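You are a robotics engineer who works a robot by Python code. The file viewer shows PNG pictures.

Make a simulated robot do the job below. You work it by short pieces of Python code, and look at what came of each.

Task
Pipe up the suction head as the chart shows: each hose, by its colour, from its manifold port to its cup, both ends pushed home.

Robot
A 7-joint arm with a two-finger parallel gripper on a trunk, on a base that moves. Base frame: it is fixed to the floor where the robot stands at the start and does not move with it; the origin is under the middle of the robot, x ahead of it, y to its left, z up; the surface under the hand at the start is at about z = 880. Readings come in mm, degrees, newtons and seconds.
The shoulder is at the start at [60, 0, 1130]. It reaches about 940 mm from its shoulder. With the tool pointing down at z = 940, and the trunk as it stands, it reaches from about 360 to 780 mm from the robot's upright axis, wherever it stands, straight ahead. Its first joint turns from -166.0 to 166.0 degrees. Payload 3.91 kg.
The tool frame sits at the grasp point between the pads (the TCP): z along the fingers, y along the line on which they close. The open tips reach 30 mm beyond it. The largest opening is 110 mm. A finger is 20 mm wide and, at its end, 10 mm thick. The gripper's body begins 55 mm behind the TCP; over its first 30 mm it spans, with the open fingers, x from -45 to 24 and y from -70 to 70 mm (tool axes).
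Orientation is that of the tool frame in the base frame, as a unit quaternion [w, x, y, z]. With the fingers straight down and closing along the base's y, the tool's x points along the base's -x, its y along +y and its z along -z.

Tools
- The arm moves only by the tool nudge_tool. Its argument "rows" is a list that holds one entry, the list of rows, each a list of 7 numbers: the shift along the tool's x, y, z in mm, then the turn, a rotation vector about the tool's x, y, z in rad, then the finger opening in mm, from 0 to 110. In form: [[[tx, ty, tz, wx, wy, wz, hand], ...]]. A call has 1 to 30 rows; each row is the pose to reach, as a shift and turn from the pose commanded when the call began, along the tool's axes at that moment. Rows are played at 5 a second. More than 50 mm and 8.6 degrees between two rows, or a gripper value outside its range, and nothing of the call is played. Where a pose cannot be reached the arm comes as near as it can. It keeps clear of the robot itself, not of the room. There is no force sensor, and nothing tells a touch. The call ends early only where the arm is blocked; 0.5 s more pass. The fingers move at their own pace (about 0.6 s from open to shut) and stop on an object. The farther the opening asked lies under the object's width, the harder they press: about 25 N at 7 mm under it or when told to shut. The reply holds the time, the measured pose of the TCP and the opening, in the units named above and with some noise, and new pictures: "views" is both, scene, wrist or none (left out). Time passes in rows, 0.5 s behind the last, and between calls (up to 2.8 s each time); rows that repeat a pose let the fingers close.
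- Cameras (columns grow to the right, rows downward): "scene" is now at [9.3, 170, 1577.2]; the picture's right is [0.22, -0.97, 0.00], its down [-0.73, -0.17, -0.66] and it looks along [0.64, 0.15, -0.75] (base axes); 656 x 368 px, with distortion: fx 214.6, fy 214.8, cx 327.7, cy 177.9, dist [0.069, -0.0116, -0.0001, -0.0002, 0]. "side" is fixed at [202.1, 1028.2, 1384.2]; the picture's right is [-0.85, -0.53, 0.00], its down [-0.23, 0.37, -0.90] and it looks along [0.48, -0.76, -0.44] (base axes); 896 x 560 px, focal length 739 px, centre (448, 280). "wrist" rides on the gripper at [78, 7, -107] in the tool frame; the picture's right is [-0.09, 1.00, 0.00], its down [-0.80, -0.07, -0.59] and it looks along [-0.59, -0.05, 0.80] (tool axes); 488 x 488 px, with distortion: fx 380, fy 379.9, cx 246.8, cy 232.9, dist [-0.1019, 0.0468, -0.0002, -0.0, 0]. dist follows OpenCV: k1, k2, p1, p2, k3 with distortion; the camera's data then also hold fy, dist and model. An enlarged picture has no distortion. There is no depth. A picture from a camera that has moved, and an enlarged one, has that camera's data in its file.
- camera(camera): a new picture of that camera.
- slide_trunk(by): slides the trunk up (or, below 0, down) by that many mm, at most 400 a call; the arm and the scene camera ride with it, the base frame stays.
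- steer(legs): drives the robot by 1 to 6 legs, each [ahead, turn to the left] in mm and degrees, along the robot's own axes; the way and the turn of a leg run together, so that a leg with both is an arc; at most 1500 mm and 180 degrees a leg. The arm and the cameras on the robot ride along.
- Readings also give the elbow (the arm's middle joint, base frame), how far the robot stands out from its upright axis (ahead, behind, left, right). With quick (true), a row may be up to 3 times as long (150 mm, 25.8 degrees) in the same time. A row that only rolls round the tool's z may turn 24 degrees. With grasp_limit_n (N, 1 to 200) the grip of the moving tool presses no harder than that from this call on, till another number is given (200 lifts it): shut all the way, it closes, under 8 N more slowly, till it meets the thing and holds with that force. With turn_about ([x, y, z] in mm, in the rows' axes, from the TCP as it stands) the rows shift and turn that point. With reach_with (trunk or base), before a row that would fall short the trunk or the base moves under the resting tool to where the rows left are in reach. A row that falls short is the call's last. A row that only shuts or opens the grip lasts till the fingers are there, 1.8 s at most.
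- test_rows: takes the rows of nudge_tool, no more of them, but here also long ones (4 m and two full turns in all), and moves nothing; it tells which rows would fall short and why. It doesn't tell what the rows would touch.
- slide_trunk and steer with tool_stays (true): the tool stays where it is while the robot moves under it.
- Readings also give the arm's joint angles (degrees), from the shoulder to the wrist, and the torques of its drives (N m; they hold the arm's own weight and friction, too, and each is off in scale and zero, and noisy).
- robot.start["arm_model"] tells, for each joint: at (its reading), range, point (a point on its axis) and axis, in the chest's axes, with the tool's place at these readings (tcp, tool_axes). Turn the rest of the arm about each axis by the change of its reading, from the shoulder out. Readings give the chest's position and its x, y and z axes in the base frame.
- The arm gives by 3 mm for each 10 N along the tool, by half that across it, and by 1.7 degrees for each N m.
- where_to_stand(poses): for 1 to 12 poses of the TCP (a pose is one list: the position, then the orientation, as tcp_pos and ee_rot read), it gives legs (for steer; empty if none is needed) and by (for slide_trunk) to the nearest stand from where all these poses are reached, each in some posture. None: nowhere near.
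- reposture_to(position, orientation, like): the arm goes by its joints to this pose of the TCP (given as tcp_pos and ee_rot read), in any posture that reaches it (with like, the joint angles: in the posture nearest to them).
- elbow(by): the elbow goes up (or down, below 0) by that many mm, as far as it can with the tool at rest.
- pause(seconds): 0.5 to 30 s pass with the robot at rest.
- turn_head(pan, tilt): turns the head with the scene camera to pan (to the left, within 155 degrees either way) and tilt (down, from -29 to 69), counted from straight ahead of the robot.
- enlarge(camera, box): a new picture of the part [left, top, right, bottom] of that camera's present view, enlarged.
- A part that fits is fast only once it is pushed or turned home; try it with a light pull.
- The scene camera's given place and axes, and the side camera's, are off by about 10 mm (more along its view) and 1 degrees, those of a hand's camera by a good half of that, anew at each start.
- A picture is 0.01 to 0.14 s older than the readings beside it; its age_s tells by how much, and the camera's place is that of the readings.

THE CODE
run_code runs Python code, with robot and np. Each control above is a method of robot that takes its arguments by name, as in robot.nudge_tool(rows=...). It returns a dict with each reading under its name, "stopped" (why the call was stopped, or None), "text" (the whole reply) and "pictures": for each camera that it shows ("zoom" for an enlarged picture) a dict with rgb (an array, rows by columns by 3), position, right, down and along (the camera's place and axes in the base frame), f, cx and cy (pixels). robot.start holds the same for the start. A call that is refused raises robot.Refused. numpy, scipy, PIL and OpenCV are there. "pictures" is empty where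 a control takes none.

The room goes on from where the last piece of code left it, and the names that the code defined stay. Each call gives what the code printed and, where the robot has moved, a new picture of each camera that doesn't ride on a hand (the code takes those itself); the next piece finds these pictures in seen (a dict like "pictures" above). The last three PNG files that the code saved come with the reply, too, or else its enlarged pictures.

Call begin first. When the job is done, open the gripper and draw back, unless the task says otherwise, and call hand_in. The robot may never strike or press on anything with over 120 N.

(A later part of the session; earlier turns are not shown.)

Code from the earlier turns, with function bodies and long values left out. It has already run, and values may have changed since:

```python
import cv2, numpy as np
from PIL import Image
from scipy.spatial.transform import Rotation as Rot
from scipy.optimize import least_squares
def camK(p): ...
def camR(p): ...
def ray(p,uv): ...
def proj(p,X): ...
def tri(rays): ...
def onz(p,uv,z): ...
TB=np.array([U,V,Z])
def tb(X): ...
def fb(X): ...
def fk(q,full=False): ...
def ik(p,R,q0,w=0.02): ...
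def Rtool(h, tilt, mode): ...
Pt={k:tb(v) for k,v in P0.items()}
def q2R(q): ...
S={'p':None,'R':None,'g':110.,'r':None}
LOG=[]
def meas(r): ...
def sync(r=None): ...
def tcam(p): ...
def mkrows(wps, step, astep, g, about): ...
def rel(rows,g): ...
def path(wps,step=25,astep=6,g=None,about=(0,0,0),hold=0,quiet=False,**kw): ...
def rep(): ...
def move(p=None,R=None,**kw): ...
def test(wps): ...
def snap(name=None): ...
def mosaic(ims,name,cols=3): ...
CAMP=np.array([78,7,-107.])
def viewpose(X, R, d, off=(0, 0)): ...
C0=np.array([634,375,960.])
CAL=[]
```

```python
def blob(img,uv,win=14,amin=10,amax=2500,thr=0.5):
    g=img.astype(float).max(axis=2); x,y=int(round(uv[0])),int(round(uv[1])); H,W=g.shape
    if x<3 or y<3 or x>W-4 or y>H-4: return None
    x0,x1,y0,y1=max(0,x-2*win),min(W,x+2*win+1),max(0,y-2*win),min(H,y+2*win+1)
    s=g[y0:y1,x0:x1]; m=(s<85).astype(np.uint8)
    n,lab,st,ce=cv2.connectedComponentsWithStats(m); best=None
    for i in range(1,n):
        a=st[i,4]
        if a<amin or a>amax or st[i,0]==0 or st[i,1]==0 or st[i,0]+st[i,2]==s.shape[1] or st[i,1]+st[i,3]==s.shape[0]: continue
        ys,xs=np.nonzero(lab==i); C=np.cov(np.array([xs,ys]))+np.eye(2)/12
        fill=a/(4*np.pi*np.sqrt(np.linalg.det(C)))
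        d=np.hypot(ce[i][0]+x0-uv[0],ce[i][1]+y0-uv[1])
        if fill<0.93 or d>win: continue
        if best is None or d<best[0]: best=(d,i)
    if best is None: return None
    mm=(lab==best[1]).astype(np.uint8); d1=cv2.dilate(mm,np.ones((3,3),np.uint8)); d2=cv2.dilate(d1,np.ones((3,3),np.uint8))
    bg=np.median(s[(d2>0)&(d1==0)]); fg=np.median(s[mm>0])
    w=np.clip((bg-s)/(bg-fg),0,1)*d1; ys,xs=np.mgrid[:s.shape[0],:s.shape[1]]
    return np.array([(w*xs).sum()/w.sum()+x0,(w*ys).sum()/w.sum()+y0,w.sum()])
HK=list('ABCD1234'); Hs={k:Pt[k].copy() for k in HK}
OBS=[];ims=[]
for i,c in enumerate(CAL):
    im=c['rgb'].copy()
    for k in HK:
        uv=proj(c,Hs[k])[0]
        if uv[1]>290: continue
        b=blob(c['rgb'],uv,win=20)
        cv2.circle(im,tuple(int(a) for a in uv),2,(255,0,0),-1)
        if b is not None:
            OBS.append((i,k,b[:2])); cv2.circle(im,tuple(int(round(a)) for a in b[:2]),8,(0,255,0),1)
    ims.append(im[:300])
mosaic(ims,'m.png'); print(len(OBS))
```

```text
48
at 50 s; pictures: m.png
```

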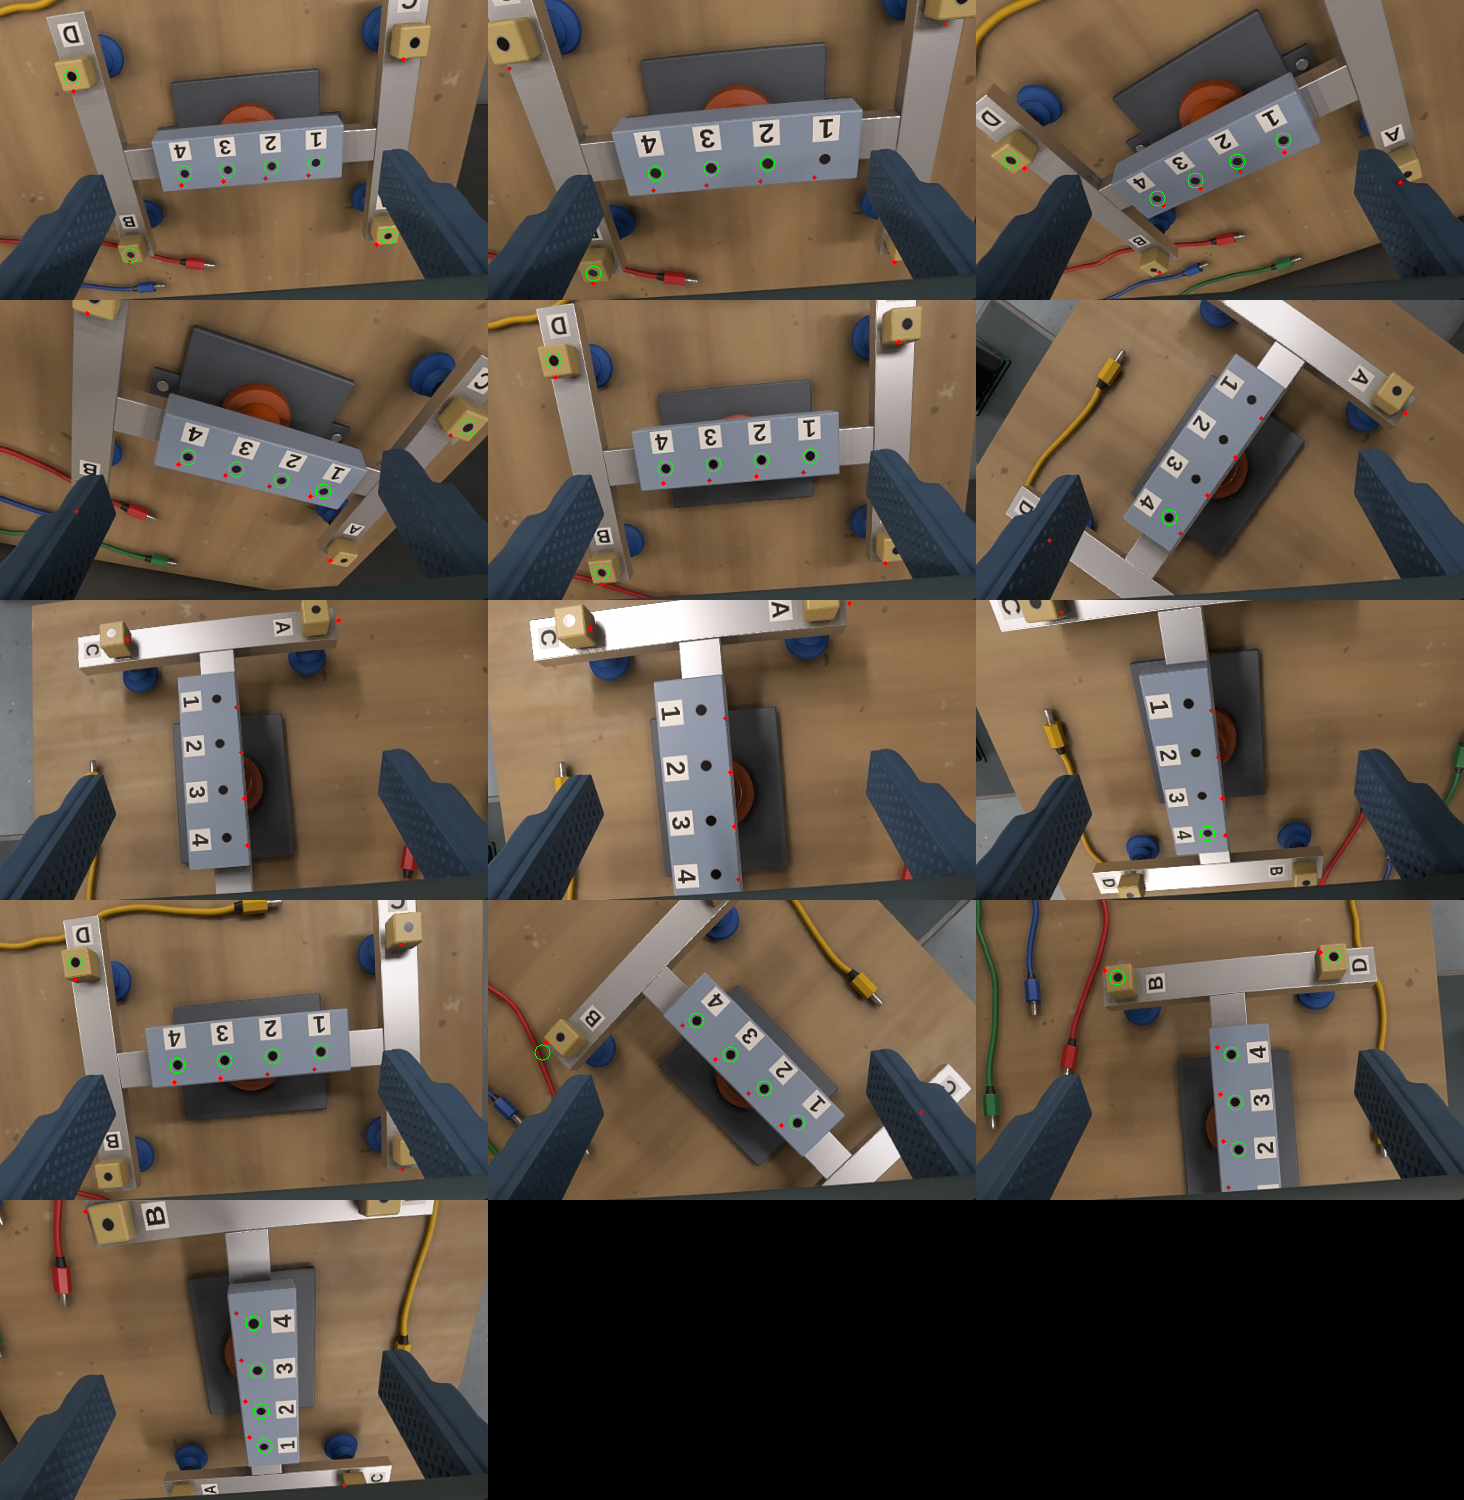

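```python
Rc0=Rot.from_rotvec(np.radians([-27.62,-30.18,91.5])).as_matrix(); tc0=np.array([77.3,5.7,-106.8])
def toolpose(c,src):
    if src=='tcp': return c['tcp'],c['Rt']
    if src=='cmd': return c['cmd']
    Rc=Rot.from_matrix(camR(c)).as_matrix(); Rt=Rc@Rc0.T; return c['position']-Rt@tc0,Rt
def mkcam(c,p,R,x):
    q=dict(c); Rc=R@Rot.from_rotvec(x[3:6]).as_matrix()@Rc0; q['position']=p+R@(tc0+x[:3]); q['right'],q['down'],q['along']=Rc.T; return q
def ba(src,OBS,loss='soft_l1'):
    def f(x):
        H=dict(zip(HK,x[6:].reshape(-1,3))); cams=[mkcam(c,*toolpose(c,src),x) for c in CAL]
        return np.concatenate([proj(cams[i],H[k])[0]-uv for i,k,uv in OBS]+[0.001*(H[k]-Hs[k]) for k in HK])
    s=least_squares(f,np.r_[np.zeros(6),np.concatenate([Hs[k] for k in HK])],loss=loss,x_scale='jac')
    return s
s=ba('cam',[o for o in OBS if not(o[0]==10 and o[1]=='B')])
for k,h in zip(HK,s.x[6:].reshape(-1,3)): Hs[k]=h
Hs['A']=Hs['B']+Hs['C']-Hs['D']
OBS=[]
for i,c in enumerate(CAL):
    cc=mkcam(c,*toolpose(c,'cam'),s.x)
    for k in HK:
        uv=proj(cc,Hs[k])[0]
        if uv[1]>285: continue
        b=blob(c['rgb'],uv,win=6)
        if b is not None: OBS.append((i,k,b[:2]))
print(len(OBS))
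for src in ('cam','tcp','cmd'):
    s=ba(src,OBS); n=2*len(OBS); print(src,'rms',np.sqrt(np.mean(s.fun[:n]**2)),s.x[:3],np.degrees(s.x[3:6])); print(s.x[6:].reshape(-1,3))
```

```text
68
cam rms 0.7265471493658903 [-3.96  0.5  -1.12] [-0.11  0.77 -0.51]
[[707.79 510.9  956.56]
 [708.2  256.85 960.91]
 [533.9  506.86 959.6 ]
 [536.95 254.58 961.8 ]
 [620.26 435.81 967.01]
 [620.78 399.54 967.1 ]
 [621.24 363.31 967.27]
 [621.72 327.1  967.38]]
tcp rms 0.8275928798767752 [-12.32   2.39  10.09] [-0.45  1.13  0.82]
[[709.59 504.99 955.57]
 [700.82 262.32 962.62]
 [540.78 501.73 965.25]
 [538.58 264.16 963.01]
 [621.73 433.6  968.8 ]
 [621.31 399.33 968.73]
 [620.95 365.09 968.64]
 [620.62 330.83 968.49]]
cmd rms 1.0540896810057647 [-2.96  1.48 -1.19] [-0.13  0.63 -0.65]
[[708.43 512.24 957.6 ]
 [707.27 259.21 964.29]
 [532.84 507.42 962.13]
 [537.61 257.35 965.5 ]
 [619.68 436.98 969.48]
 [620.31 400.98 969.42]
 [620.89 364.91 969.42]
 [621.48 328.81 969.36]]
at 50 s; pictures: none, as the robot has not moved
```

```python
def fproj(K,d,Rc,pc,X):
    c=(np.atleast_2d(X)-pc)@Rc; n=c[:,:2]/c[:,2:]; r2=(n**2).sum(1,keepdims=True)
    x,y=n[:,:1],n[:,1:]
    m=n*(1+d[0]*r2+d[1]*r2**2)+np.hstack([2*d[2]*x*y+d[3]*(r2+2*x*x),d[2]*(r2+2*y*y)+2*d[3]*x*y])
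    return m*[K[0,0],K[1,1]]+K[:2,2]
Kw,dw=camK(CAL[0])
PR={src:[toolpose(c,src) for c in CAL] for src in('cam','tcp','cmd')}
def ba2(OBS,w):
    N=len(CAL); by=[[ (HK.index(k),uv) for j,k,uv in OBS if j==i] for i in range(N)]
    def f(x):
        H=x[6:30].reshape(-1,3); D=x[30:].reshape(-1,6); out=[];pr=[]
        Rm=Rot.from_rotvec(x[3:6]*1e-3).as_matrix()@Rc0
        for i in range(N):
            p=PR['cam'][i][0]+D[i,:3]; R=Rot.from_rotvec(D[i,3:]*1e-3).as_matrix()@PR['cam'][i][1]
            out.append((fproj(Kw,dw,R@Rm,p+R@(tc0+x[:3]),H[[a for a,_ in by[i]]])-np.array([b for _,b in by[i]])).ravel()/0.15)
            for src,(sp,sr) in w.items():
                pr.append((p-PR[src][i][0])/sp); pr.append(np.degrees(Rot.from_matrix(R@PR[src][i][1].T).as_rotvec())/sr)
        pr.append((H[:4,2]-H[:4,2].mean())/0.1); pr.append((H[4:,2]-H[4:,2].mean())/0.1); pr.append((H[0]+H[3]-H[1]-H[2])/0.2)
        return np.concatenate(out+pr)
    return least_squares(f,np.r_[np.zeros(6),np.concatenate([Hs[k] for k in HK]),np.zeros(6*N)],loss='soft_l1',f_scale=2,max_nfev=60)
s2=ba2(OBS,{'cam':(1,.1),'tcp':(1,.1),'cmd':(1.5,.2)})
n=2*len(OBS);print(s2.status,'px rms',np.sqrt(np.mean(s2.fun[:n]**2))*.15,np.abs(s2.fun[:n]).max()*.15,s2.x[:3],np.degrees(s2.x[3:6]*1e-3));print(s2.x[6:30].reshape(-1,3))
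D=s2.x[30:].reshape(-1,6)
for i in range(len(CAL)):
    p=PR['cam'][i][0]+D[i,:3]; R=Rot.from_rotvec(D[i,3:]*1e-3).as_matrix()@PR['cam'][i][1]
    print(i,*[np.r_[PR[s][i][0]-p,np.degrees(Rot.from_matrix(PR[s][i][1]@R.T).as_rotvec())].round(1) for s in PR])
```

```text
2 px rms 0.025283159131135463 0.07250419051491974 [-4.82  1.95  1.04] [-0.2   0.71  0.04]
[[704.82 506.89 962.25]
 [705.83 258.05 962.23]
 [535.68 506.26 962.25]
 [536.71 257.46 962.25]
 [620.56 435.89 968.17]
 [620.7  400.07 968.18]
 [620.83 364.25 968.19]
 [620.99 328.41 968.18]]
0 [-0.3  0.5  0.   0.1  0.  -0. ] [ 0.3  0.8  0.4 -0.   0.  -0. ] [-0.3  0.4 -0.3  0.1 -0.2 -0.1]
1 [-0.9  0.2 -0.6  0.   0.   0. ] [-1.1 -0.3 -0.3 -0.   0.1 -0. ] [ 1.   0.2  1.   0.1 -0.2 -0.1]
2 [ 0.1 -0.1  1.1 -0.  -0.  -0.1] [ 1.   0.1 -1.3  0.  -0.   0. ] [ 0.  -1.4  0.8 -0.   0.   0.1]
3 [-0.1 -0.6 -0.6 -0.   0.   0.1] [-0.   0.1  0.2 -0.  -0.1 -0.1] [-0.3  0.9  0.9  0.1  0.2  0.2]
4 [ 0.3 -0.3 -0.1  0.  -0.  -0. ] [-1.2 -0.6 -0.1 -0.1  0.  -0. ] [ 0.1 -0.1  0.8 -0.  -0.   0.1]
5 [ 1.3 -0.  -0.2  0.   0.  -0. ] [-0.5  0.1 -0.9 -0.  -0.  -0. ] [ 0.6  0.2  0.9  0.  -0.1 -0.1]
6 [ 0.9 -0.3 -0.9  0.  -0.1 -0. ] [-0.7  1.   0.1 -0.   0.1 -0. ] [-0.7  0.4  1.3  0.   0.   0.3]
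7 [ 1.2 -1.8 -0.5 -0.   0.   0. ] [-0.7 -0.5 -0.4 -0.  -0.  -0. ] [-1.1  2.7  0.2  0.1 -0.1  0.2]
8 [ 0.9  0.1 -0.4 -0.  -0.1  0. ] [ 0.1 -0.4 -0.3  0.1  0.  -0.1] [-0.4  0.7 -0.1 -0.  -0.   0.2]
9 [ 0.1 -0.1 -0.1  0.  -0.  -0. ] [-1.  -0.4  0.3 -0.   0.  -0. ] [-0.7  0.   0.5 -0.1  0.2  0.3]
10 [ 0.7  0.1  0.4  0.1 -0.  -0. ] [ 0.4 -0.3  0.3 -0.  -0.   0. ] [ 0.5  0.1  0.4 -0.2 -0.1  0. ]
11 [ 0.6 -1.1  0.7 -0.   0.   0. ] [-0.9  0.9 -1.7  0.1 -0.   0.1] [ 1.3  1.2  0.3 -0.   0.  -0.1]
12 [-0.9 -1.1 -0.   0.  -0.1  0. ] [0.3 0.8 1.  0.  0.  0. ] [ 0.7  1.5  0.8 -0.1  0.1 -0.1]
at 50 s; pictures: none, as the robot has not moved
```

```python
MX=np.r_[s2.x[:3],s2.x[3:6]*1e-3]
Hs={k:h.copy() for k,h in zip(HK,s2.x[6:30].reshape(-1,3))}
Rm=Rot.from_rotvec(MX[3:]).as_matrix()@Rc0; tm=tc0+MX[:3]
def fused(c):
    a=toolpose(c,'cam');b=toolpose(c,'tcp')
    return (a[0]+b[0])/2, Rot.from_matrix([a[1],b[1]]).mean().as_matrix()
def setpose(c,p,R):
    q=dict(c); q['position']=p+R@tm; q['right'],q['down'],q['along']=(R@Rm).T; q['tp'],q['tR']=p,R; return q
def wsnap(name=None):
    c=snap(name); return setpose(c,*fused(c))
def zoomw(c,box):
    # enlarged wrist picture, with the pose of c
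    z=tcam(robot.enlarge(camera='wrist',box=[int(b) for b in box])['pictures']['zoom'])
    raw=tcam(robot.camera(camera='wrist')['pictures']['wrist'])
    dR=camR(raw).T@camR(z); q=dict(z); q['position']=c['position']; q['right'],q['down'],q['along']=(camR(c)@dR).T
    q['tp'],q['tR']=c['tp'],c['tR']; q['dR']=dR
    return q
# side camera
sd=tcam(robot.camera(camera='side')['pictures']['side'])
guess={'A':(309,458),'B':(412,324),'C':(500,500),'D':(557,348),'1':(429,423),'2':(441,402),'3':(453,382),'4':(464,363)}
so={k:blob(sd['rgb'],g,win=6,amin=6) for k,g in guess.items()}; print(so)
def sdcam(x):
    q=dict(sd); q['position']=sd['position']+x[:3]; q['right'],q['down'],q['along']=(Rot.from_rotvec(x[3:]*1e-3).as_matrix()@Rot.from_matrix(camR(sd)).as_matrix()).T; return q
ss=least_squares(lambda x:np.concatenate([(proj(sdcam(x),Hs[k])[0]-b[:2])/0.1 for k,b in so.items() if b is not None]+[x[:3]/15,x[3:]/20]),np.zeros(6))
print(ss.x,ss.fun*0.1); SD=sdcam(ss.x)
yR=np.array([481,36,887.])
R=Rtool(270,40,'g'); move(viewpose(yR,R,280),R,hold=2); c1=wsnap()
print(proj(c1,yR))
mosaic([c1['rgb']],'m.png')
```

```text
{'A': None, 'B': None, 'C': array([497.77, 500.64,  43.67]), 'D': None, '1': array([428.31, 423.16,  28.03]), '2': array([440.96, 401.32,  24.87]), '3': None, '4': None}
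[ 0.09 -5.19 -1.14 -0.06 -0.24 -8.93] [-0.    0.    0.   -0.    0.    0.    0.   -0.03 -0.01 -0.   -0.   -0.04]
tcp [ 473.19   82.98 1028.2 ] err [-0.79 -1.63 -0.34] rerr [ 0.13 -0.07 -0.1 ] w 110.0 q [-5.7, 22.7, -6.7, 126.7, -56.7, 46.3, -44.7]
[[240.59 179.17]]
at 53 s; pictures: scene, side, m.png
```

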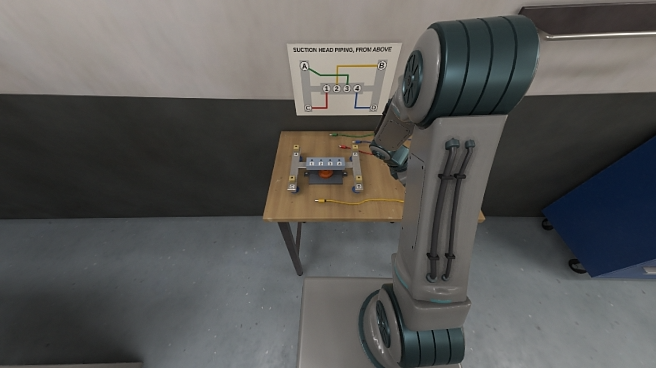

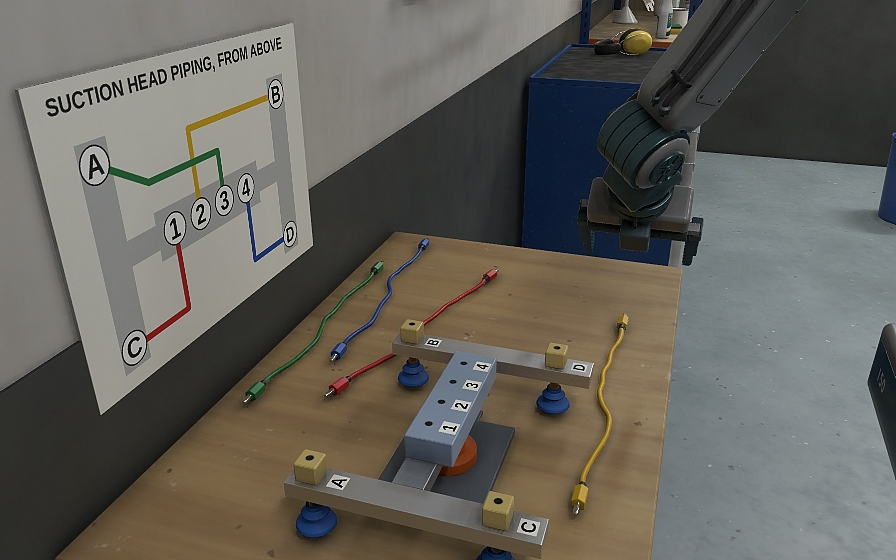

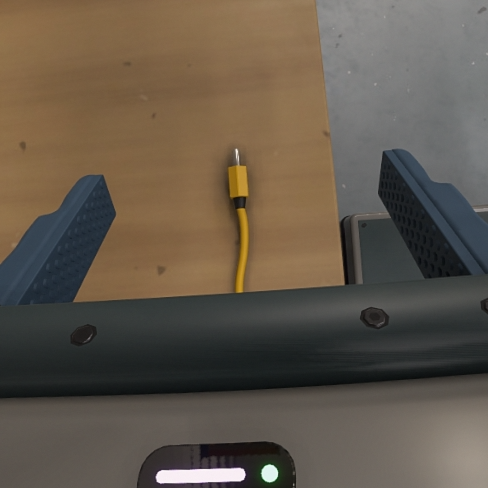

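```python
sdraw=sd
def zooms(X,half=60,cam=None):
    uv=proj(SD,X)[0]; box=[int(uv[0]-half*1.6),int(uv[1]-half),int(uv[0]+half*1.6),int(uv[1]+half)]
    box=[max(box[0],0),max(box[1],0),min(box[2],896),min(box[3],560)]
    z=tcam(robot.enlarge(camera='side',box=box)['pictures']['zoom'])
    dR=camR(sdraw).T@camR(z); q=dict(z); q['position']=SD['position']; q['right'],q['down'],q['along']=(camR(SD)@dR).T; q['dR']=dR
    return q
so={}
for k in HK:
    z=zooms(Hs[k],47); uv=proj(z,Hs[k])[0]; b=blob(z['rgb'],uv,win=40,amin=100,amax=5000)
    print(k,uv,b,z['f'],z['cx'],z['cy'],z['rgb'].shape,np.degrees(Rot.from_matrix(z['dR']).as_rotvec()))
    if b is not None: so[k]=(z,b)
def zc(z,cam):
    q=dict(z); q['position']=cam['position']; q['right'],q['down'],q['along']=(camR(cam)@z['dR']).T; return q
ss=least_squares(lambda x:np.concatenate([(proj(zc(z,sdcam(x)),Hs[k])[0]-b[:2])/0.5 for k,(z,b) in so.items()]+[x[:3]/15,x[3:]/20]),np.zeros(6))
print(ss.x,ss.fun*0.5); SD=sdcam(ss.x)
def zat(c,X,half=45):
    uv=proj(c,X)[0]; uv=np.clip(uv,half,487-half); return zoomw(c,[uv[0]-half,uv[1]-half,uv[0]+half,uv[1]+half])
PV=[]
for h,t,m,d in [(270,40,'g',210),(270,0,'g',220),(0,10,'i',220)]:
    R=Rtool(h,t,m); move(viewpose(yR,R,d),R,hold=2); c=wsnap(); PV.append(zat(c,yR,55))
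mosaic([z['rgb'] for z in PV],'m.png'); print({a:b for a,b in PV[0].items() if a!='rgb'})
```

```text
A [449.98 281.66] [ 451.98  284.79 1190.53] 4403.0 1276.1 -774.5 (560, 896, 3) [ 0. -0. -0.]
B [450.77 282.74] [453.61 285.54 496.72] 4403.0 668.4 23.8 (560, 896, 3) [ 0. -0. -0.]
C [452.35 283.85] [ 455.14  286.2  1516.09] 4403.0 156.1 -1030.6 (560, 896, 3) [ 0. -0. -0.]
D [450.21 282.9 ] [453.96 284.63 590.93] 4403.0 -195.4 -119.1 (560, 896, 3) [ 0. -0. -0.]
1 [449.58 281.  ] [ 452.18  283.39 1021.45] 4403.0 567.1 -571.9 (560, 896, 3) [ 0. -0. -0.]
2 [450.47 281.95] [453.12 284.28 885.88] 4385.5 492.5 -438.0 (560, 896, 3) [ 0. -0. -0.]
3 [451.16 281.86] [453.85 284.11 789.01] 4403.0 424.2 -321.7 (560, 896, 3) [ 0. -0. -0.]
4 [449.08 285.32] [451.97 287.46 693.05] 4403.0 358.6 -208.5 (560, 896, 3) [ 0. -0. -0.]
[-0.68 -5.65 -1.92 -0.64 -2.4  -8.02] [-0.07 -0.01  0.08 -0.08  0.05 -0.05 -0.13 -0.04 -0.09  0.04  0.01  0.    0.11  0.04  0.03  0.1  -0.02 -0.19 -0.06 -0.02 -0.06 -0.2 ]
tcp [475.19  69.38 958.1 ] err [-2.3  -0.81 -2.03] rerr [ 0.24 -0.04 -0.21] w 110.0 q [-6.2, 33.0, -9.7, 126.7, -64.9, 38.7, -33.8]
tcp [475.38  10.22 971.8 ] err [-1.6  -0.26 -2.01] rerr [-0.   -0.   -0.18] w 110.0 q [44.9, 30.7, 21.3, 116.5, -18.4, 36.0, -101.5]
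tcp [440.25  38.96 967.4 ] err [-0.55 -1.05 -0.66] rerr [ 0.24 -0.07 -0.07] w 110.0 q [33.1, 22.8, 5.0, 131.0, 10.4, 17.6, -38.7]
{'position': array([ 466.9 ,   81.63, 1085.98]), 'right': array([-1.  ,  0.07, -0.06]), 'down': array([ 0.08,  0.99, -0.07]), 'along': array([ 0.05, -0.07, -1.  ]), 'f': 1664.9, 'cx': 296.6, 'cy': 500.5, 'age_s': 0.031, 'tp': array([474.6 ,  69.59, 958.34]), 'tR': array([[-0.  , -1.  , -0.  ],
       [-0.77,  0.  , -0.64],
       [ 0.64, -0.  , -0.77]]), 'dR': array([[ 1.,  0., -0.],
       [ 0.,  1., -0.],
       [-0., -0.,  1.]])}
at 60 s; pictures: scene, side, m.png
```

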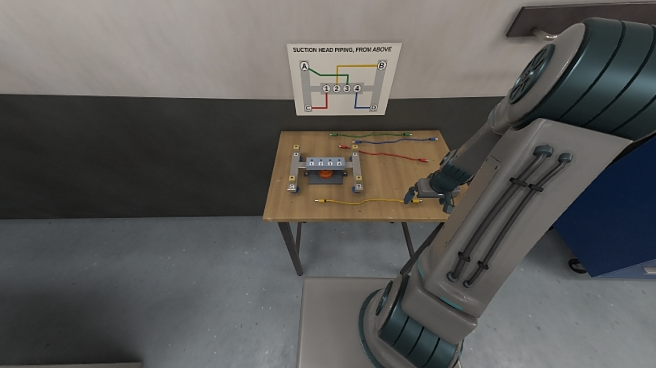

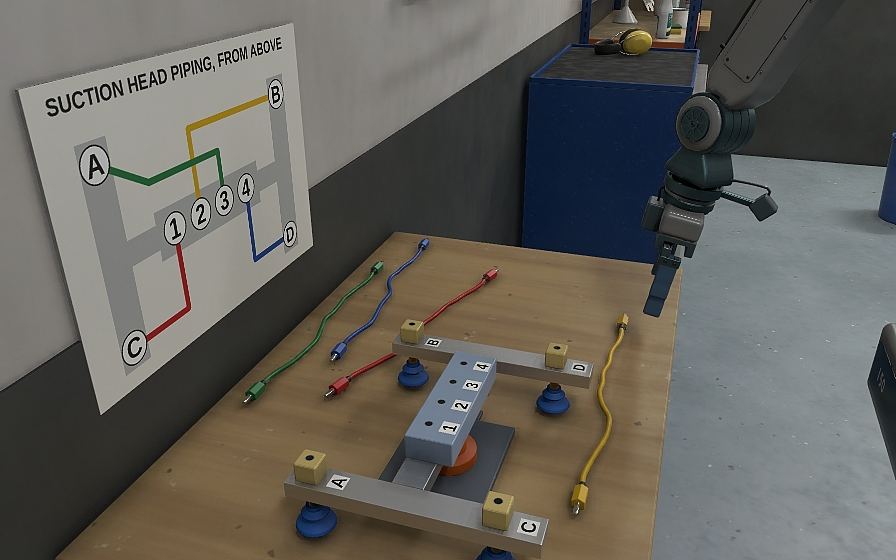

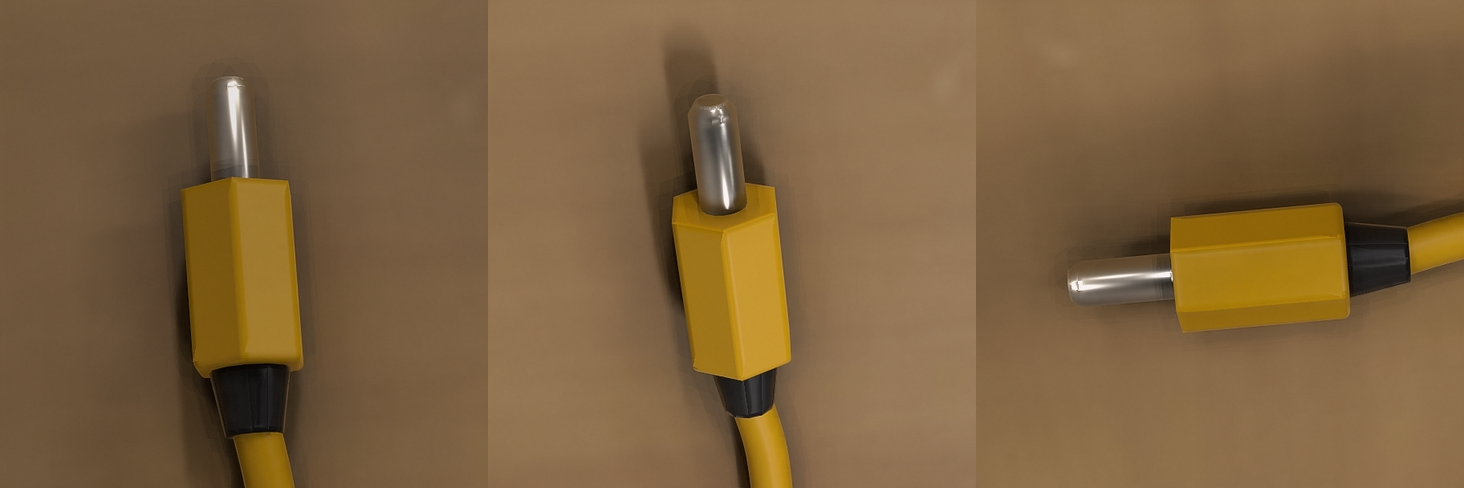

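```python
F={'topfront':[(233,178),(235,229),(197,251)],'toprear':[(243,362),(256,379),(366,236)],'tip':[(230,76),(224,101),(93,283)],'bootend':[(259,434),(260,408),(434,250)]}
T={}
for k,uvs in F.items():
    X,e=tri([ray(z,uv) for z,uv in zip(PV,uvs)]);T[k]=X;print(k,X,np.array(e))
z=PV[0]
zc_=T['tip'][2]
for nm,a,b in [('width',(185,260),(296,260)),('pin',(209,130),(257,130)),('hose',(238,460),(289,460))]:
    print(nm,np.linalg.norm(onz(z,a,zc_+(3.5 if nm=='width' else 0))-onz(z,b,zc_+(3.5 if nm=='width' else 0))))
for k,(zz,b) in so.items():
    o,v=ray(zz,b[:2]); d=(Hs[k]-o)@zz['along']; dist=np.linalg.norm(Hs[k]-o)
    print(k,'hole dia',2*np.sqrt(b[2]*(d/zz['f'])**2*(v@zz['along'])/abs(v[2])/np.pi))
```

```text
topfront [481.03  29.64 889.72] [1.6  2.01 2.11]
toprear [481.04  51.57 889.64] [1.5  2.05 2.21]
tip [481.65  15.38 889.34] [0.47 0.58 0.71]
bootend [481.42  59.17 889.14] [0.63 0.52 0.45]
width 13.125254381570665
pin 5.813366841964491
hose 6.0793868135939
A hole dia 7.015441193698103
B hole dia 6.95124683693225
C hole dia 7.049453434431581
D hole dia 6.955066912771339
1 hole dia 7.066961997076903
2 hole dia 7.060173627604564
3 hole dia 7.071219945749883
4 hole dia 7.0434090099995625
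at 60 s; pictures: none, as the robot has not moved
```

```python
F['topfront'][2]=(203,312);F['toprear'][2]=(372,297)
for k,uvs in F.items():
    X,e=tri([ray(z,uv) for z,uv in zip(PV,uvs)]);T[k]=X;print(k,X,np.array(e))
# table height by matching wood texture between two views
W3=[setpose(c,*fused(c)) for c in LOG[-3:]]
def ortho(c,cu,cv_,z,half=60,res=0.5):
    g=np.arange(-half,half,res); uu,vv=np.meshgrid(cu-g,cv_-g,indexing='ij')
    X=np.stack([uu.ravel(),vv.ravel(),np.full(uu.size,z)],1); K,d=camK(c)
    uv=fproj(K,d,camR(c),c['position'],X).astype(np.float32)
    return cv2.remap(c['rgb'],uv[:,0].reshape(uu.shape),uv[:,1].reshape(uu.shape),cv2.INTER_LINEAR)
ims=[ortho(c,500,20,881,60,0.25) for c in W3]
move(S['p']+[0,0,30],g=20,hold=4); c=wsnap()
z=zoomw(c,[170,110,330,270]); im=z['rgb'].copy()
for y in (-10,10,-20,20):
    for x in (-10,10):
        uv=proj(z,z['tp']+z['tR']@np.array([x,y,30.]))[0]; cv2.circle(im,(int(uv[0]),int(uv[1])),2,(255,0,0),-1)
for y in (-10,10):
    uv=proj(z,z['tp']+z['tR']@np.array([10,y,0.]))[0]; cv2.circle(im,(int(uv[0]),int(uv[1])),2,(0,255,0),-1)
mosaic(ims+[im,c['rgb']],'m.png')
zz=zooms(S['p'],75); im=zz['rgb'].copy()
for y in (-10,10,-20,20):
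    for x in (-10,10):
        uv=proj(zz,z['tp']+z['tR']@np.array([x,y,30.]))[0]; cv2.circle(im,(int(uv[0]),int(uv[1])),2,(255,0,0),-1)
Image.fromarray(im).save('s.png')
```

```text
topfront [481.85  29.47 896.06] [0.74 0.99 1.12]
toprear [481.83  50.92 895.99] [0.58 0.98 0.95]
tip [481.65  15.38 889.34] [0.47 0.58 0.71]
bootend [481.42  59.17 889.14] [0.63 0.52 0.45]
tcp [442.09  38.95 997.8 ] err [ 1.29 -1.06 -0.26] rerr [ 0.24 -0.07 -0.07] w 19.9 q [32.2, 18.7, 4.1, 130.2, 9.7, 22.6, -37.3]
at 61 s; pictures: scene, side, m.png, s.png
```

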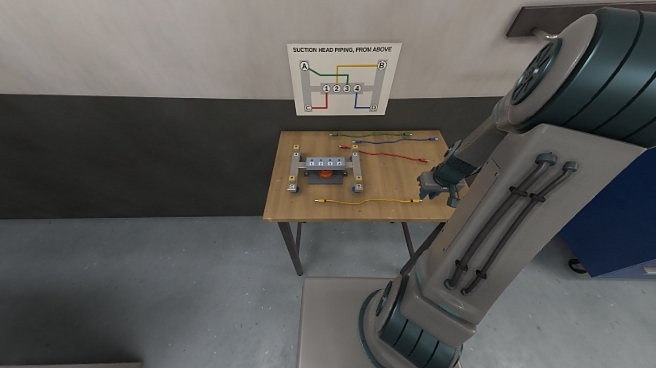

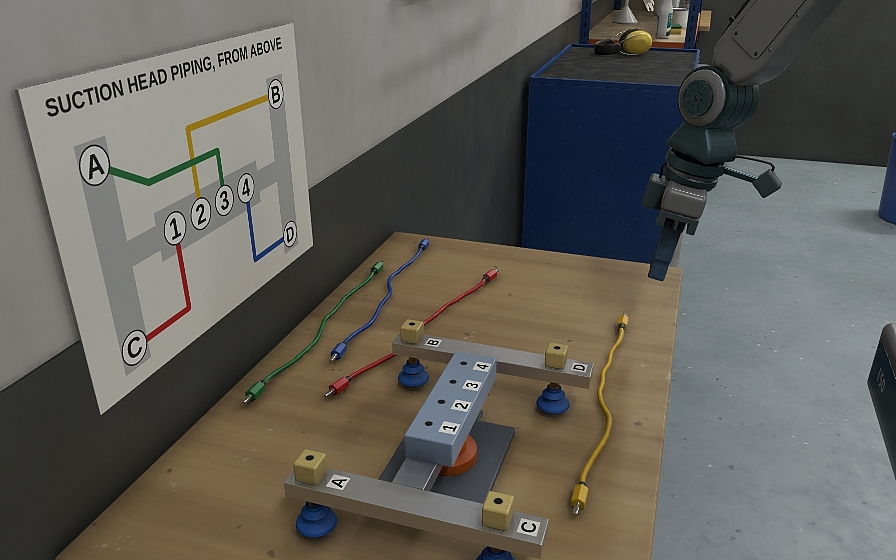

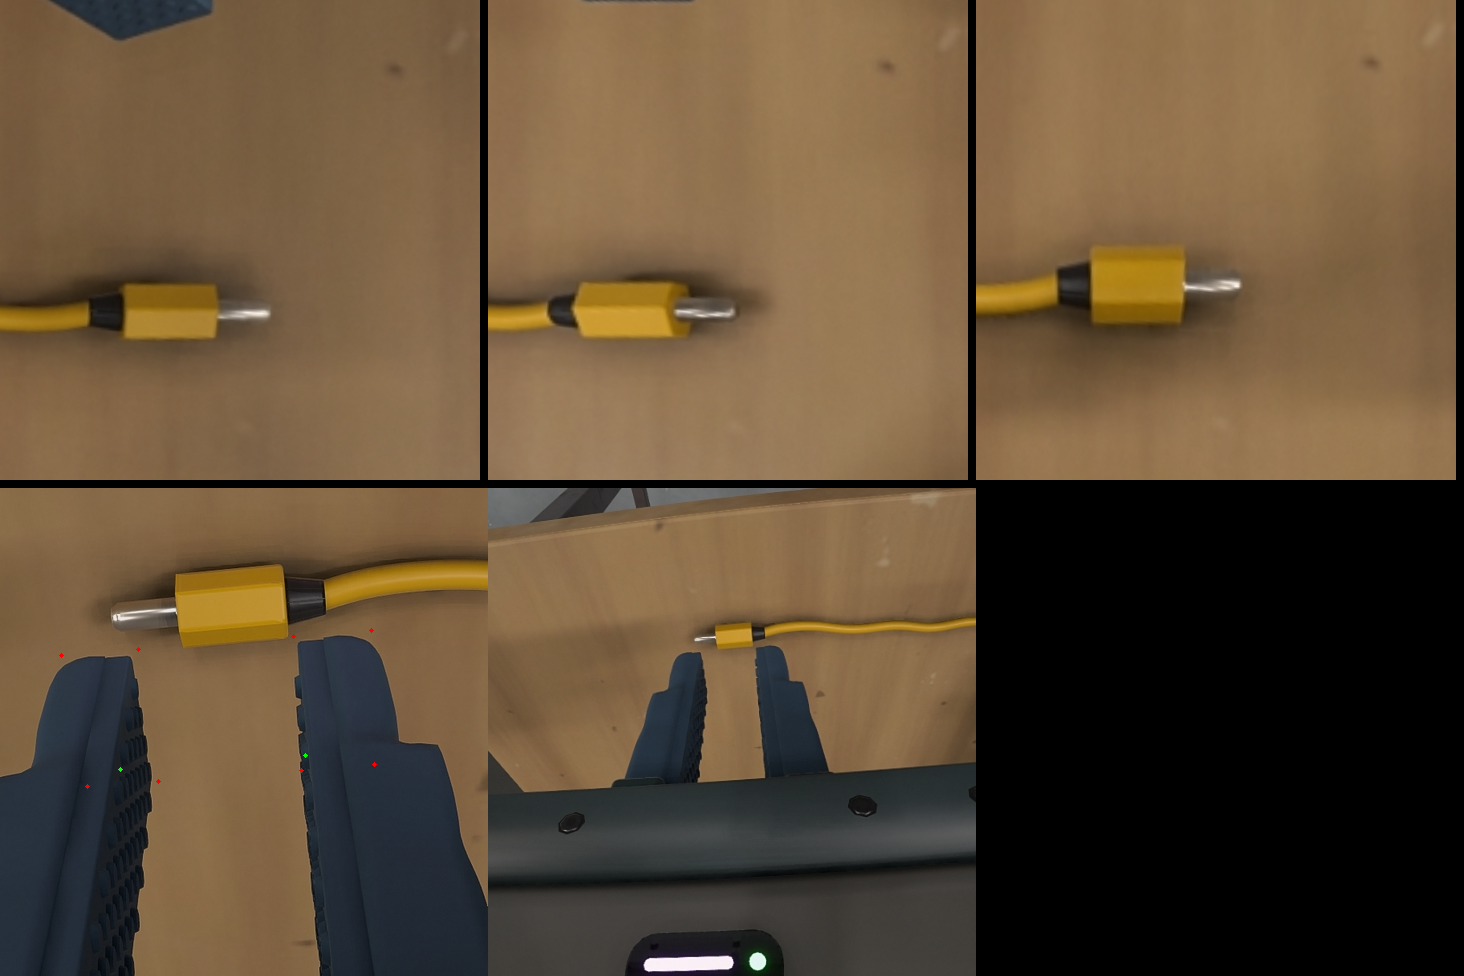

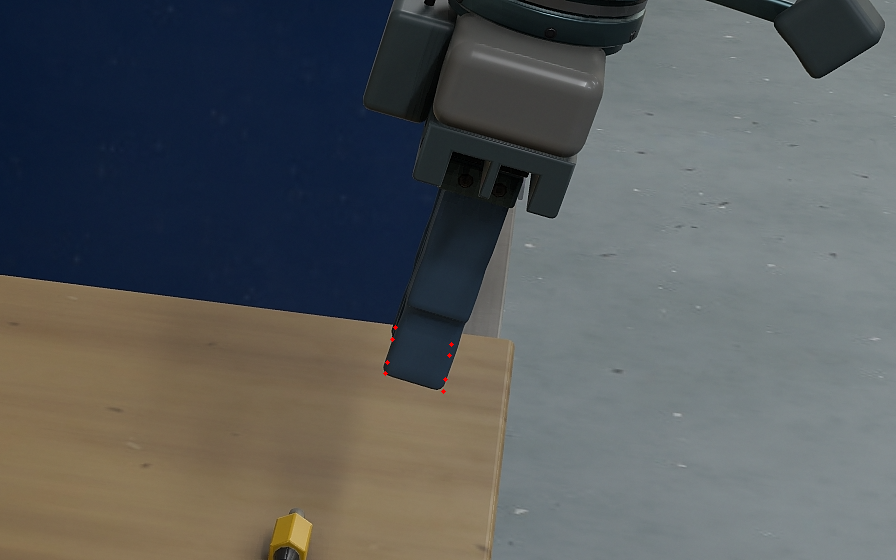

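```python
ZT=882.3; ZP=888.8
def cmask(im,col):
    hsv=cv2.cvtColor(im,cv2.COLOR_RGB2HSV).astype(int);h,s,v=hsv[...,0],hsv[...,1],hsv[...,2]
    if col=='y': m=(h>=15)&(h<=32)&(s>170)&(v>60)
    if col=='r': m=((h<=6)|(h>=170))&(s>130)&(v>50)
    if col=='g': m=(h>=50)&(h<=90)&(s>90)&(v>30)
    if col=='b': m=(h>=105)&(h<=125)&(s>120)&(v>60)
    return m.astype(np.uint8)
def findplug(c,X,col,h0,half=30,z=None):
    z=ZP if z is None else z
    res=0.125; im=ortho(c,X[0],X[1],z+2,half,res); m=cv2.morphologyEx(cmask(im,col),cv2.MORPH_CLOSE,np.ones((5,5),np.uint8))
    m=cv2.morphologyEx(m,cv2.MORPH_OPEN,cv2.getStructuringElement(cv2.MORPH_ELLIPSE,(9,9)))
    n,lab,st,ce=cv2.connectedComponentsWithStats(m); dt=cv2.distanceTransform(m,cv2.DIST_L2,5); i=lab.ravel()[dt.argmax()]
    ys,xs=np.nonzero(lab==i); rc=cv2.minAreaRect(np.stack([xs,ys],1).astype(np.float32)); bx=cv2.boxPoints(rc)
    e=bx[1]-bx[0]; e2=bx[2]-bx[1]
    if np.linalg.norm(e2)>np.linalg.norm(e): e,e2=e2,e
    h=np.degrees(np.arctan2(-e[0],-e[1])); h=h0+((h-h0+90)%180-90)
    ctr=np.array([X[0]+half-rc[0][1]*res,X[1]+half-rc[0][0]*res,z])
    cv2.polylines(im,[bx.astype(np.int32)],True,(255,0,255),1)
    print('plug',ctr,'h',round(h,1),'size',np.linalg.norm(e)*res,np.linalg.norm(e2)*res)
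    return ctr,h,im
def grasppose(ctr,h,tilt=45,clear=1.0,back=2.0):
    R=Rtool(h,tilt,'g'); a=np.array([np.cos(np.radians(h)),np.sin(np.radians(h)),0]); t=np.radians(tilt)
    Fc=ctr+a*(11-back-10*np.cos(t)); Fc[2]=ctr[2]-6.5+clear+10*np.sin(t)
    return Fc-30*R[:,2],R
ctr=np.array([481.6,40.2,ZP]); p,R=grasppose(ctr,270)
path([(S['p']+[0,0,20],S['R']),(p+[0,0,70],R),(p+[0,0,35],R)],g=36,hold=2)
c=wsnap(); z=zat(c,ctr,70); ctr,h,im=findplug(z,ctr,'y',270)
mosaic([c['rgb'],z['rgb'],im],'m.png')
```

```text
tcp [482.04  58.16 945.6 ] err [ 0.44 -1.33 -0.98] rerr [ 0.24  0.05 -0.28] w 36.2 q [-8.3, 37.4, -11.9, 125.2, -69.6, 40.6, -27.9]
plug [482.41  39.7  888.8 ] h 270.0 size 24.0 13.125
at 66 s; pictures: scene, side, m.png
```

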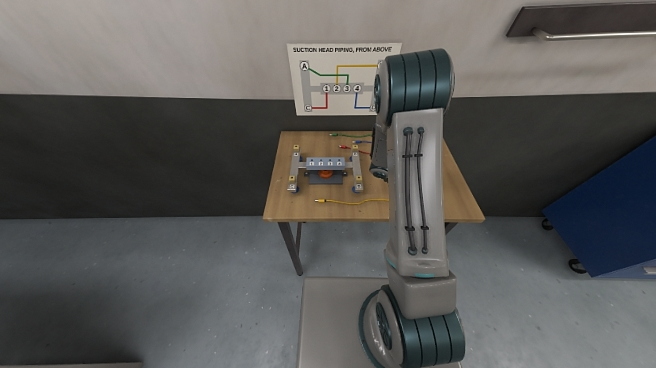

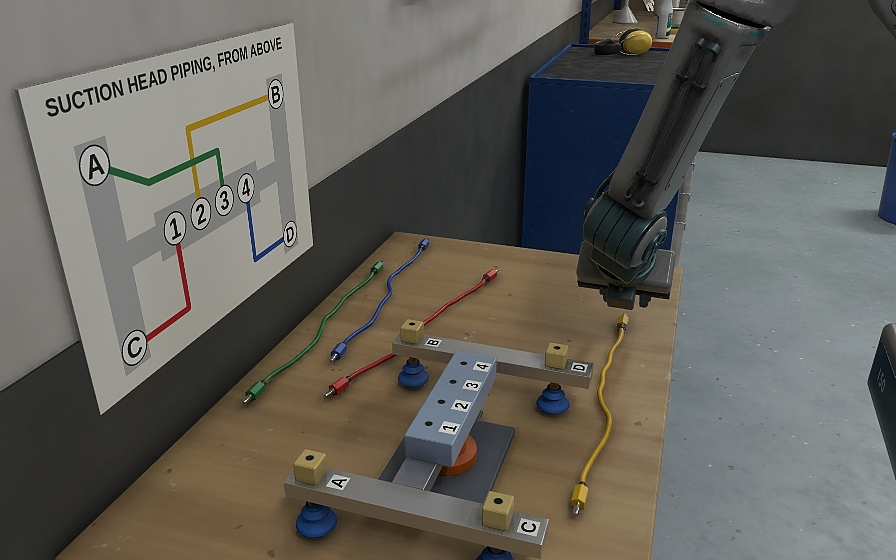

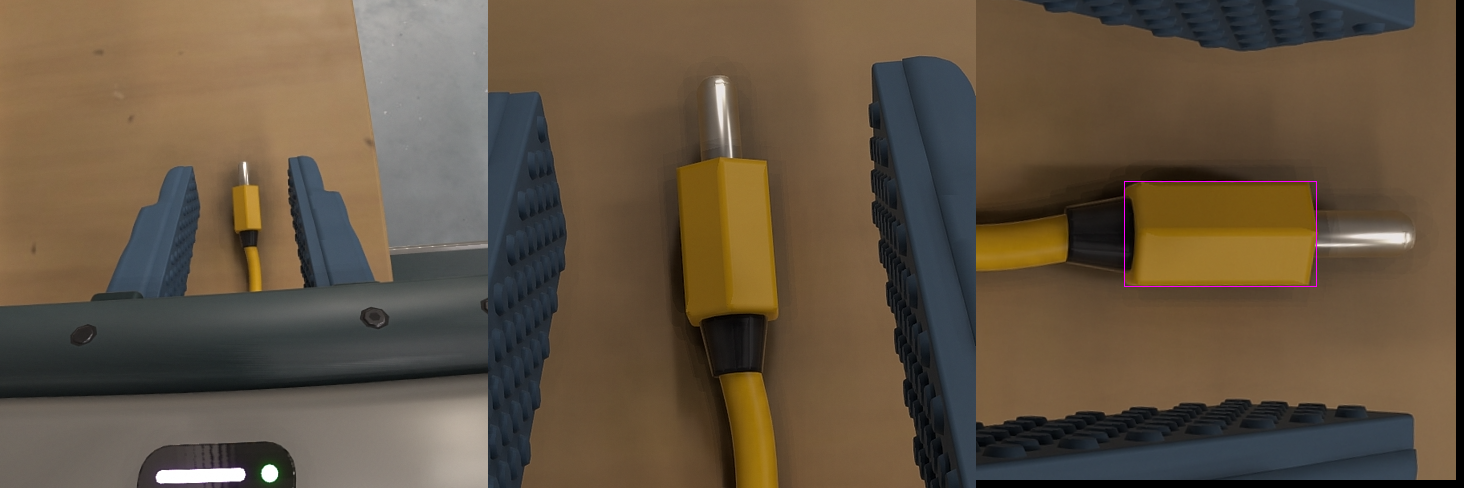

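```python
def relto(c,p,R):
    # command that brings the tool (seen at c) to p,R
    p0,R0=c['cmd']; return p0+(p-c['tp']), (R@c['tR'].T)@R0
def grab(c,ctr,h,tilt=45,clear=1.0,back=2.0,lift=25):
    p,R=relto(c,*grasppose(ctr,h,tilt,clear,back))
    path([(p+[0,0,12],R)],step=12,quiet=True); move(p,R,step=4,hold=2); print(S['r']['joint torques'])
    c0=wsnap(); z0=zoomw(c0,[180,110,300,230])
    move(g=0,hold=5); c1=wsnap(); z1=zoomw(c1,[180,110,300,230])
    move(p+[0,0,lift],step=8,hold=2); c2=wsnap(); z2=zoomw(c2,[180,110,300,230])
    mosaic([z0['rgb'],z1['rgb'],z2['rgb']],'m.png'); return z0,z1,z2
G=grab(c,ctr,h)
```

```text
tcp [482.04  60.41 911.1 ] err [-0.37 -0.13 -0.88] rerr [ 0.32 -0.04  0.24] w 36.2 q [-9.4, 42.8, -12.7, 124.6, -73.4, 38.1, -21.7]
[1.14, -18.77, -1.3, -2.92, -0.15, 0.81, -0.01]
tcp [482.07  60.1  911.  ] err [-0.34 -0.44 -0.98] rerr [ 0.32 -0.04  0.24] w 13.6 q [-9.4, 42.8, -12.7, 124.6, -73.4, 38.1, -21.7]
tcp [481.59  60.21 936.1 ] err [-0.83 -0.33 -0.88] rerr [ 0.32 -0.04  0.24] w 13.6 q [-8.8, 38.9, -12.2, 125.3, -71.0, 39.7, -26.0]
at 70 s; pictures: scene, side, m.png
```

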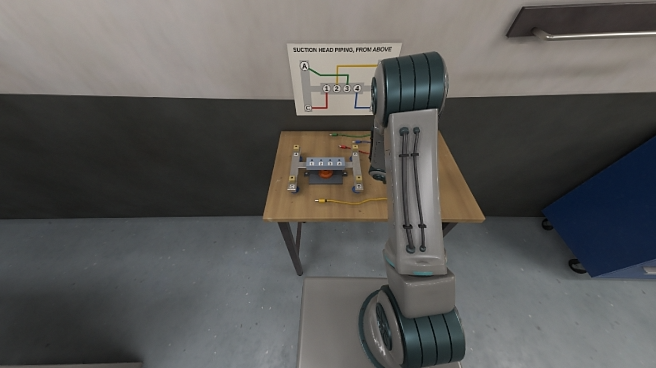

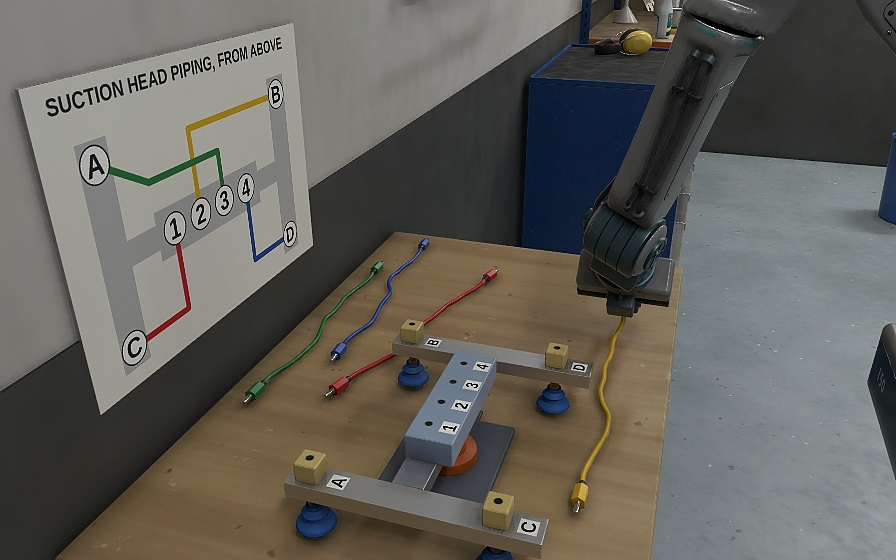

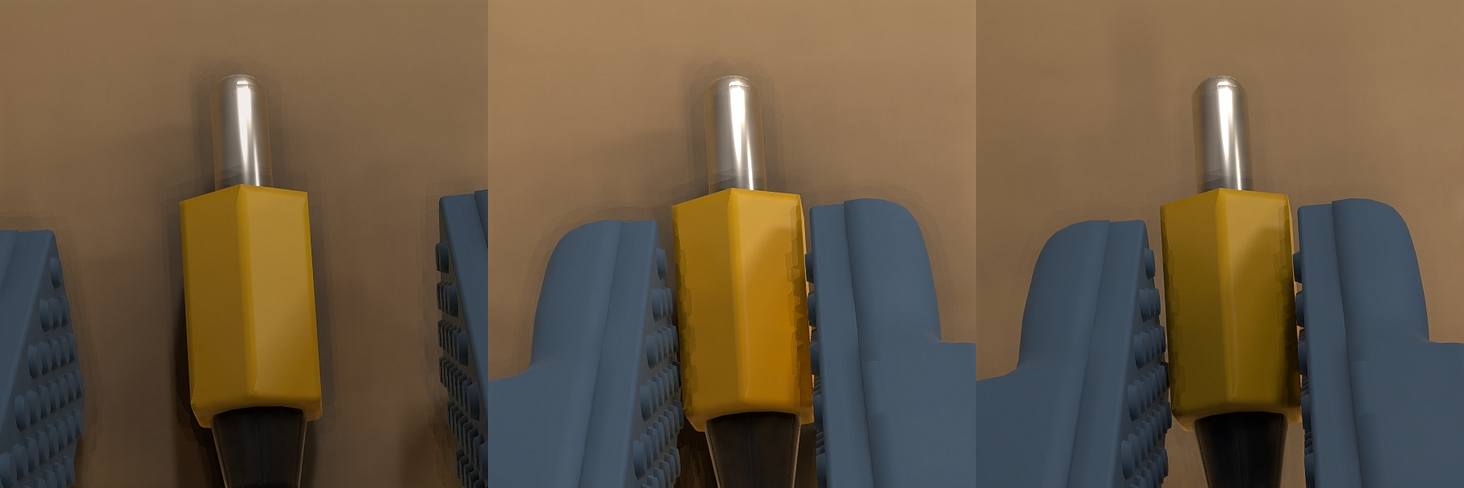

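```python
PC=np.array([0,0,30.])
path([([480,-110,960],S['R']),([520,-110,1100],S['R']),([560,-40,1200],S['R'])],step=25,hold=3)
c=wsnap('w.png')
```

```text
tcp [ 560.04  -41.85 1199.2 ] err [ 0.04 -1.85 -0.8 ] rerr [-0.14  0.06  0.14] w 13.6 q [6.7, 20.1, -8.0, 98.0, -49.1, 59.5, -79.5]
at 75 s; pictures: scene, side, w.png
```

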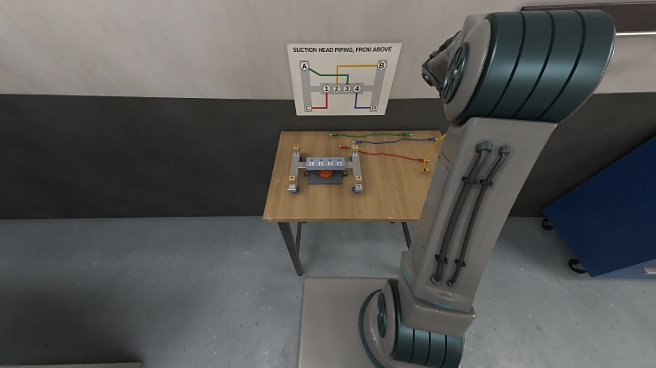

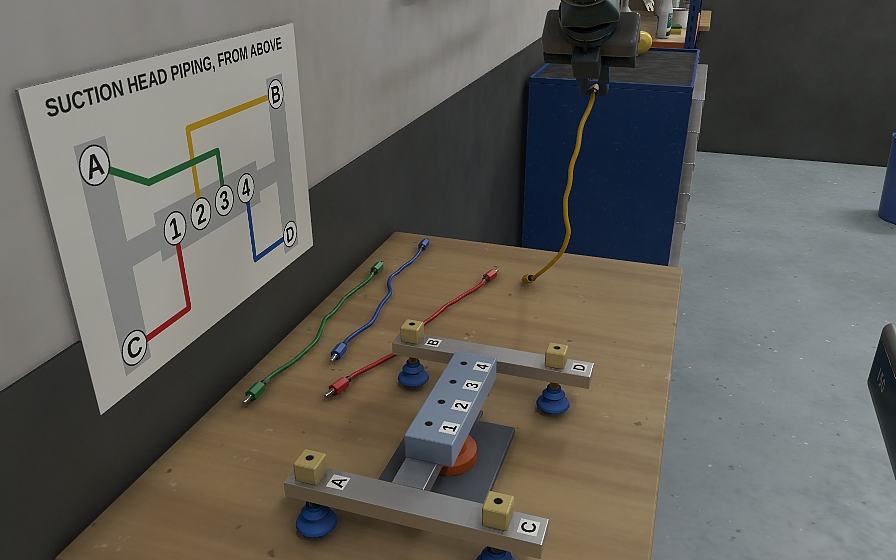

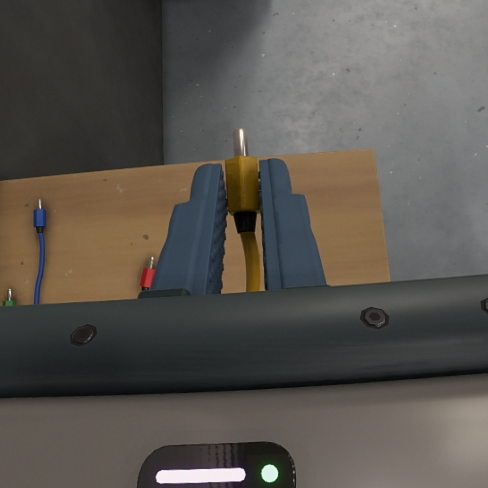

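```python
z3=zoomw(c,[180,110,300,230]); mosaic([G[2]['rgb'],z3['rgb']],'m.png')
sc=tcam(robot.camera(camera='scene')['pictures']['scene'])
print(tri([ray(SD,(527,279)),ray(sc,(427,168))]))
zs=tcam(robot.enlarge(camera='scene',box=[370,110,490,190])['pictures']['zoom']); Image.fromarray(zs['rgb']).save('s.png')
zz=robot.enlarge(camera='side',box=[400,60,760,300])['pictures']['zoom']; Image.fromarray(zz['rgb']).save('s2.png')
```

```text
(array([644.62, -53.49, 893.92]), [np.float64(8.958848435922496), np.float64(8.958848435922139)])
at 76 s; pictures: m.png, s.png, s2.png
```

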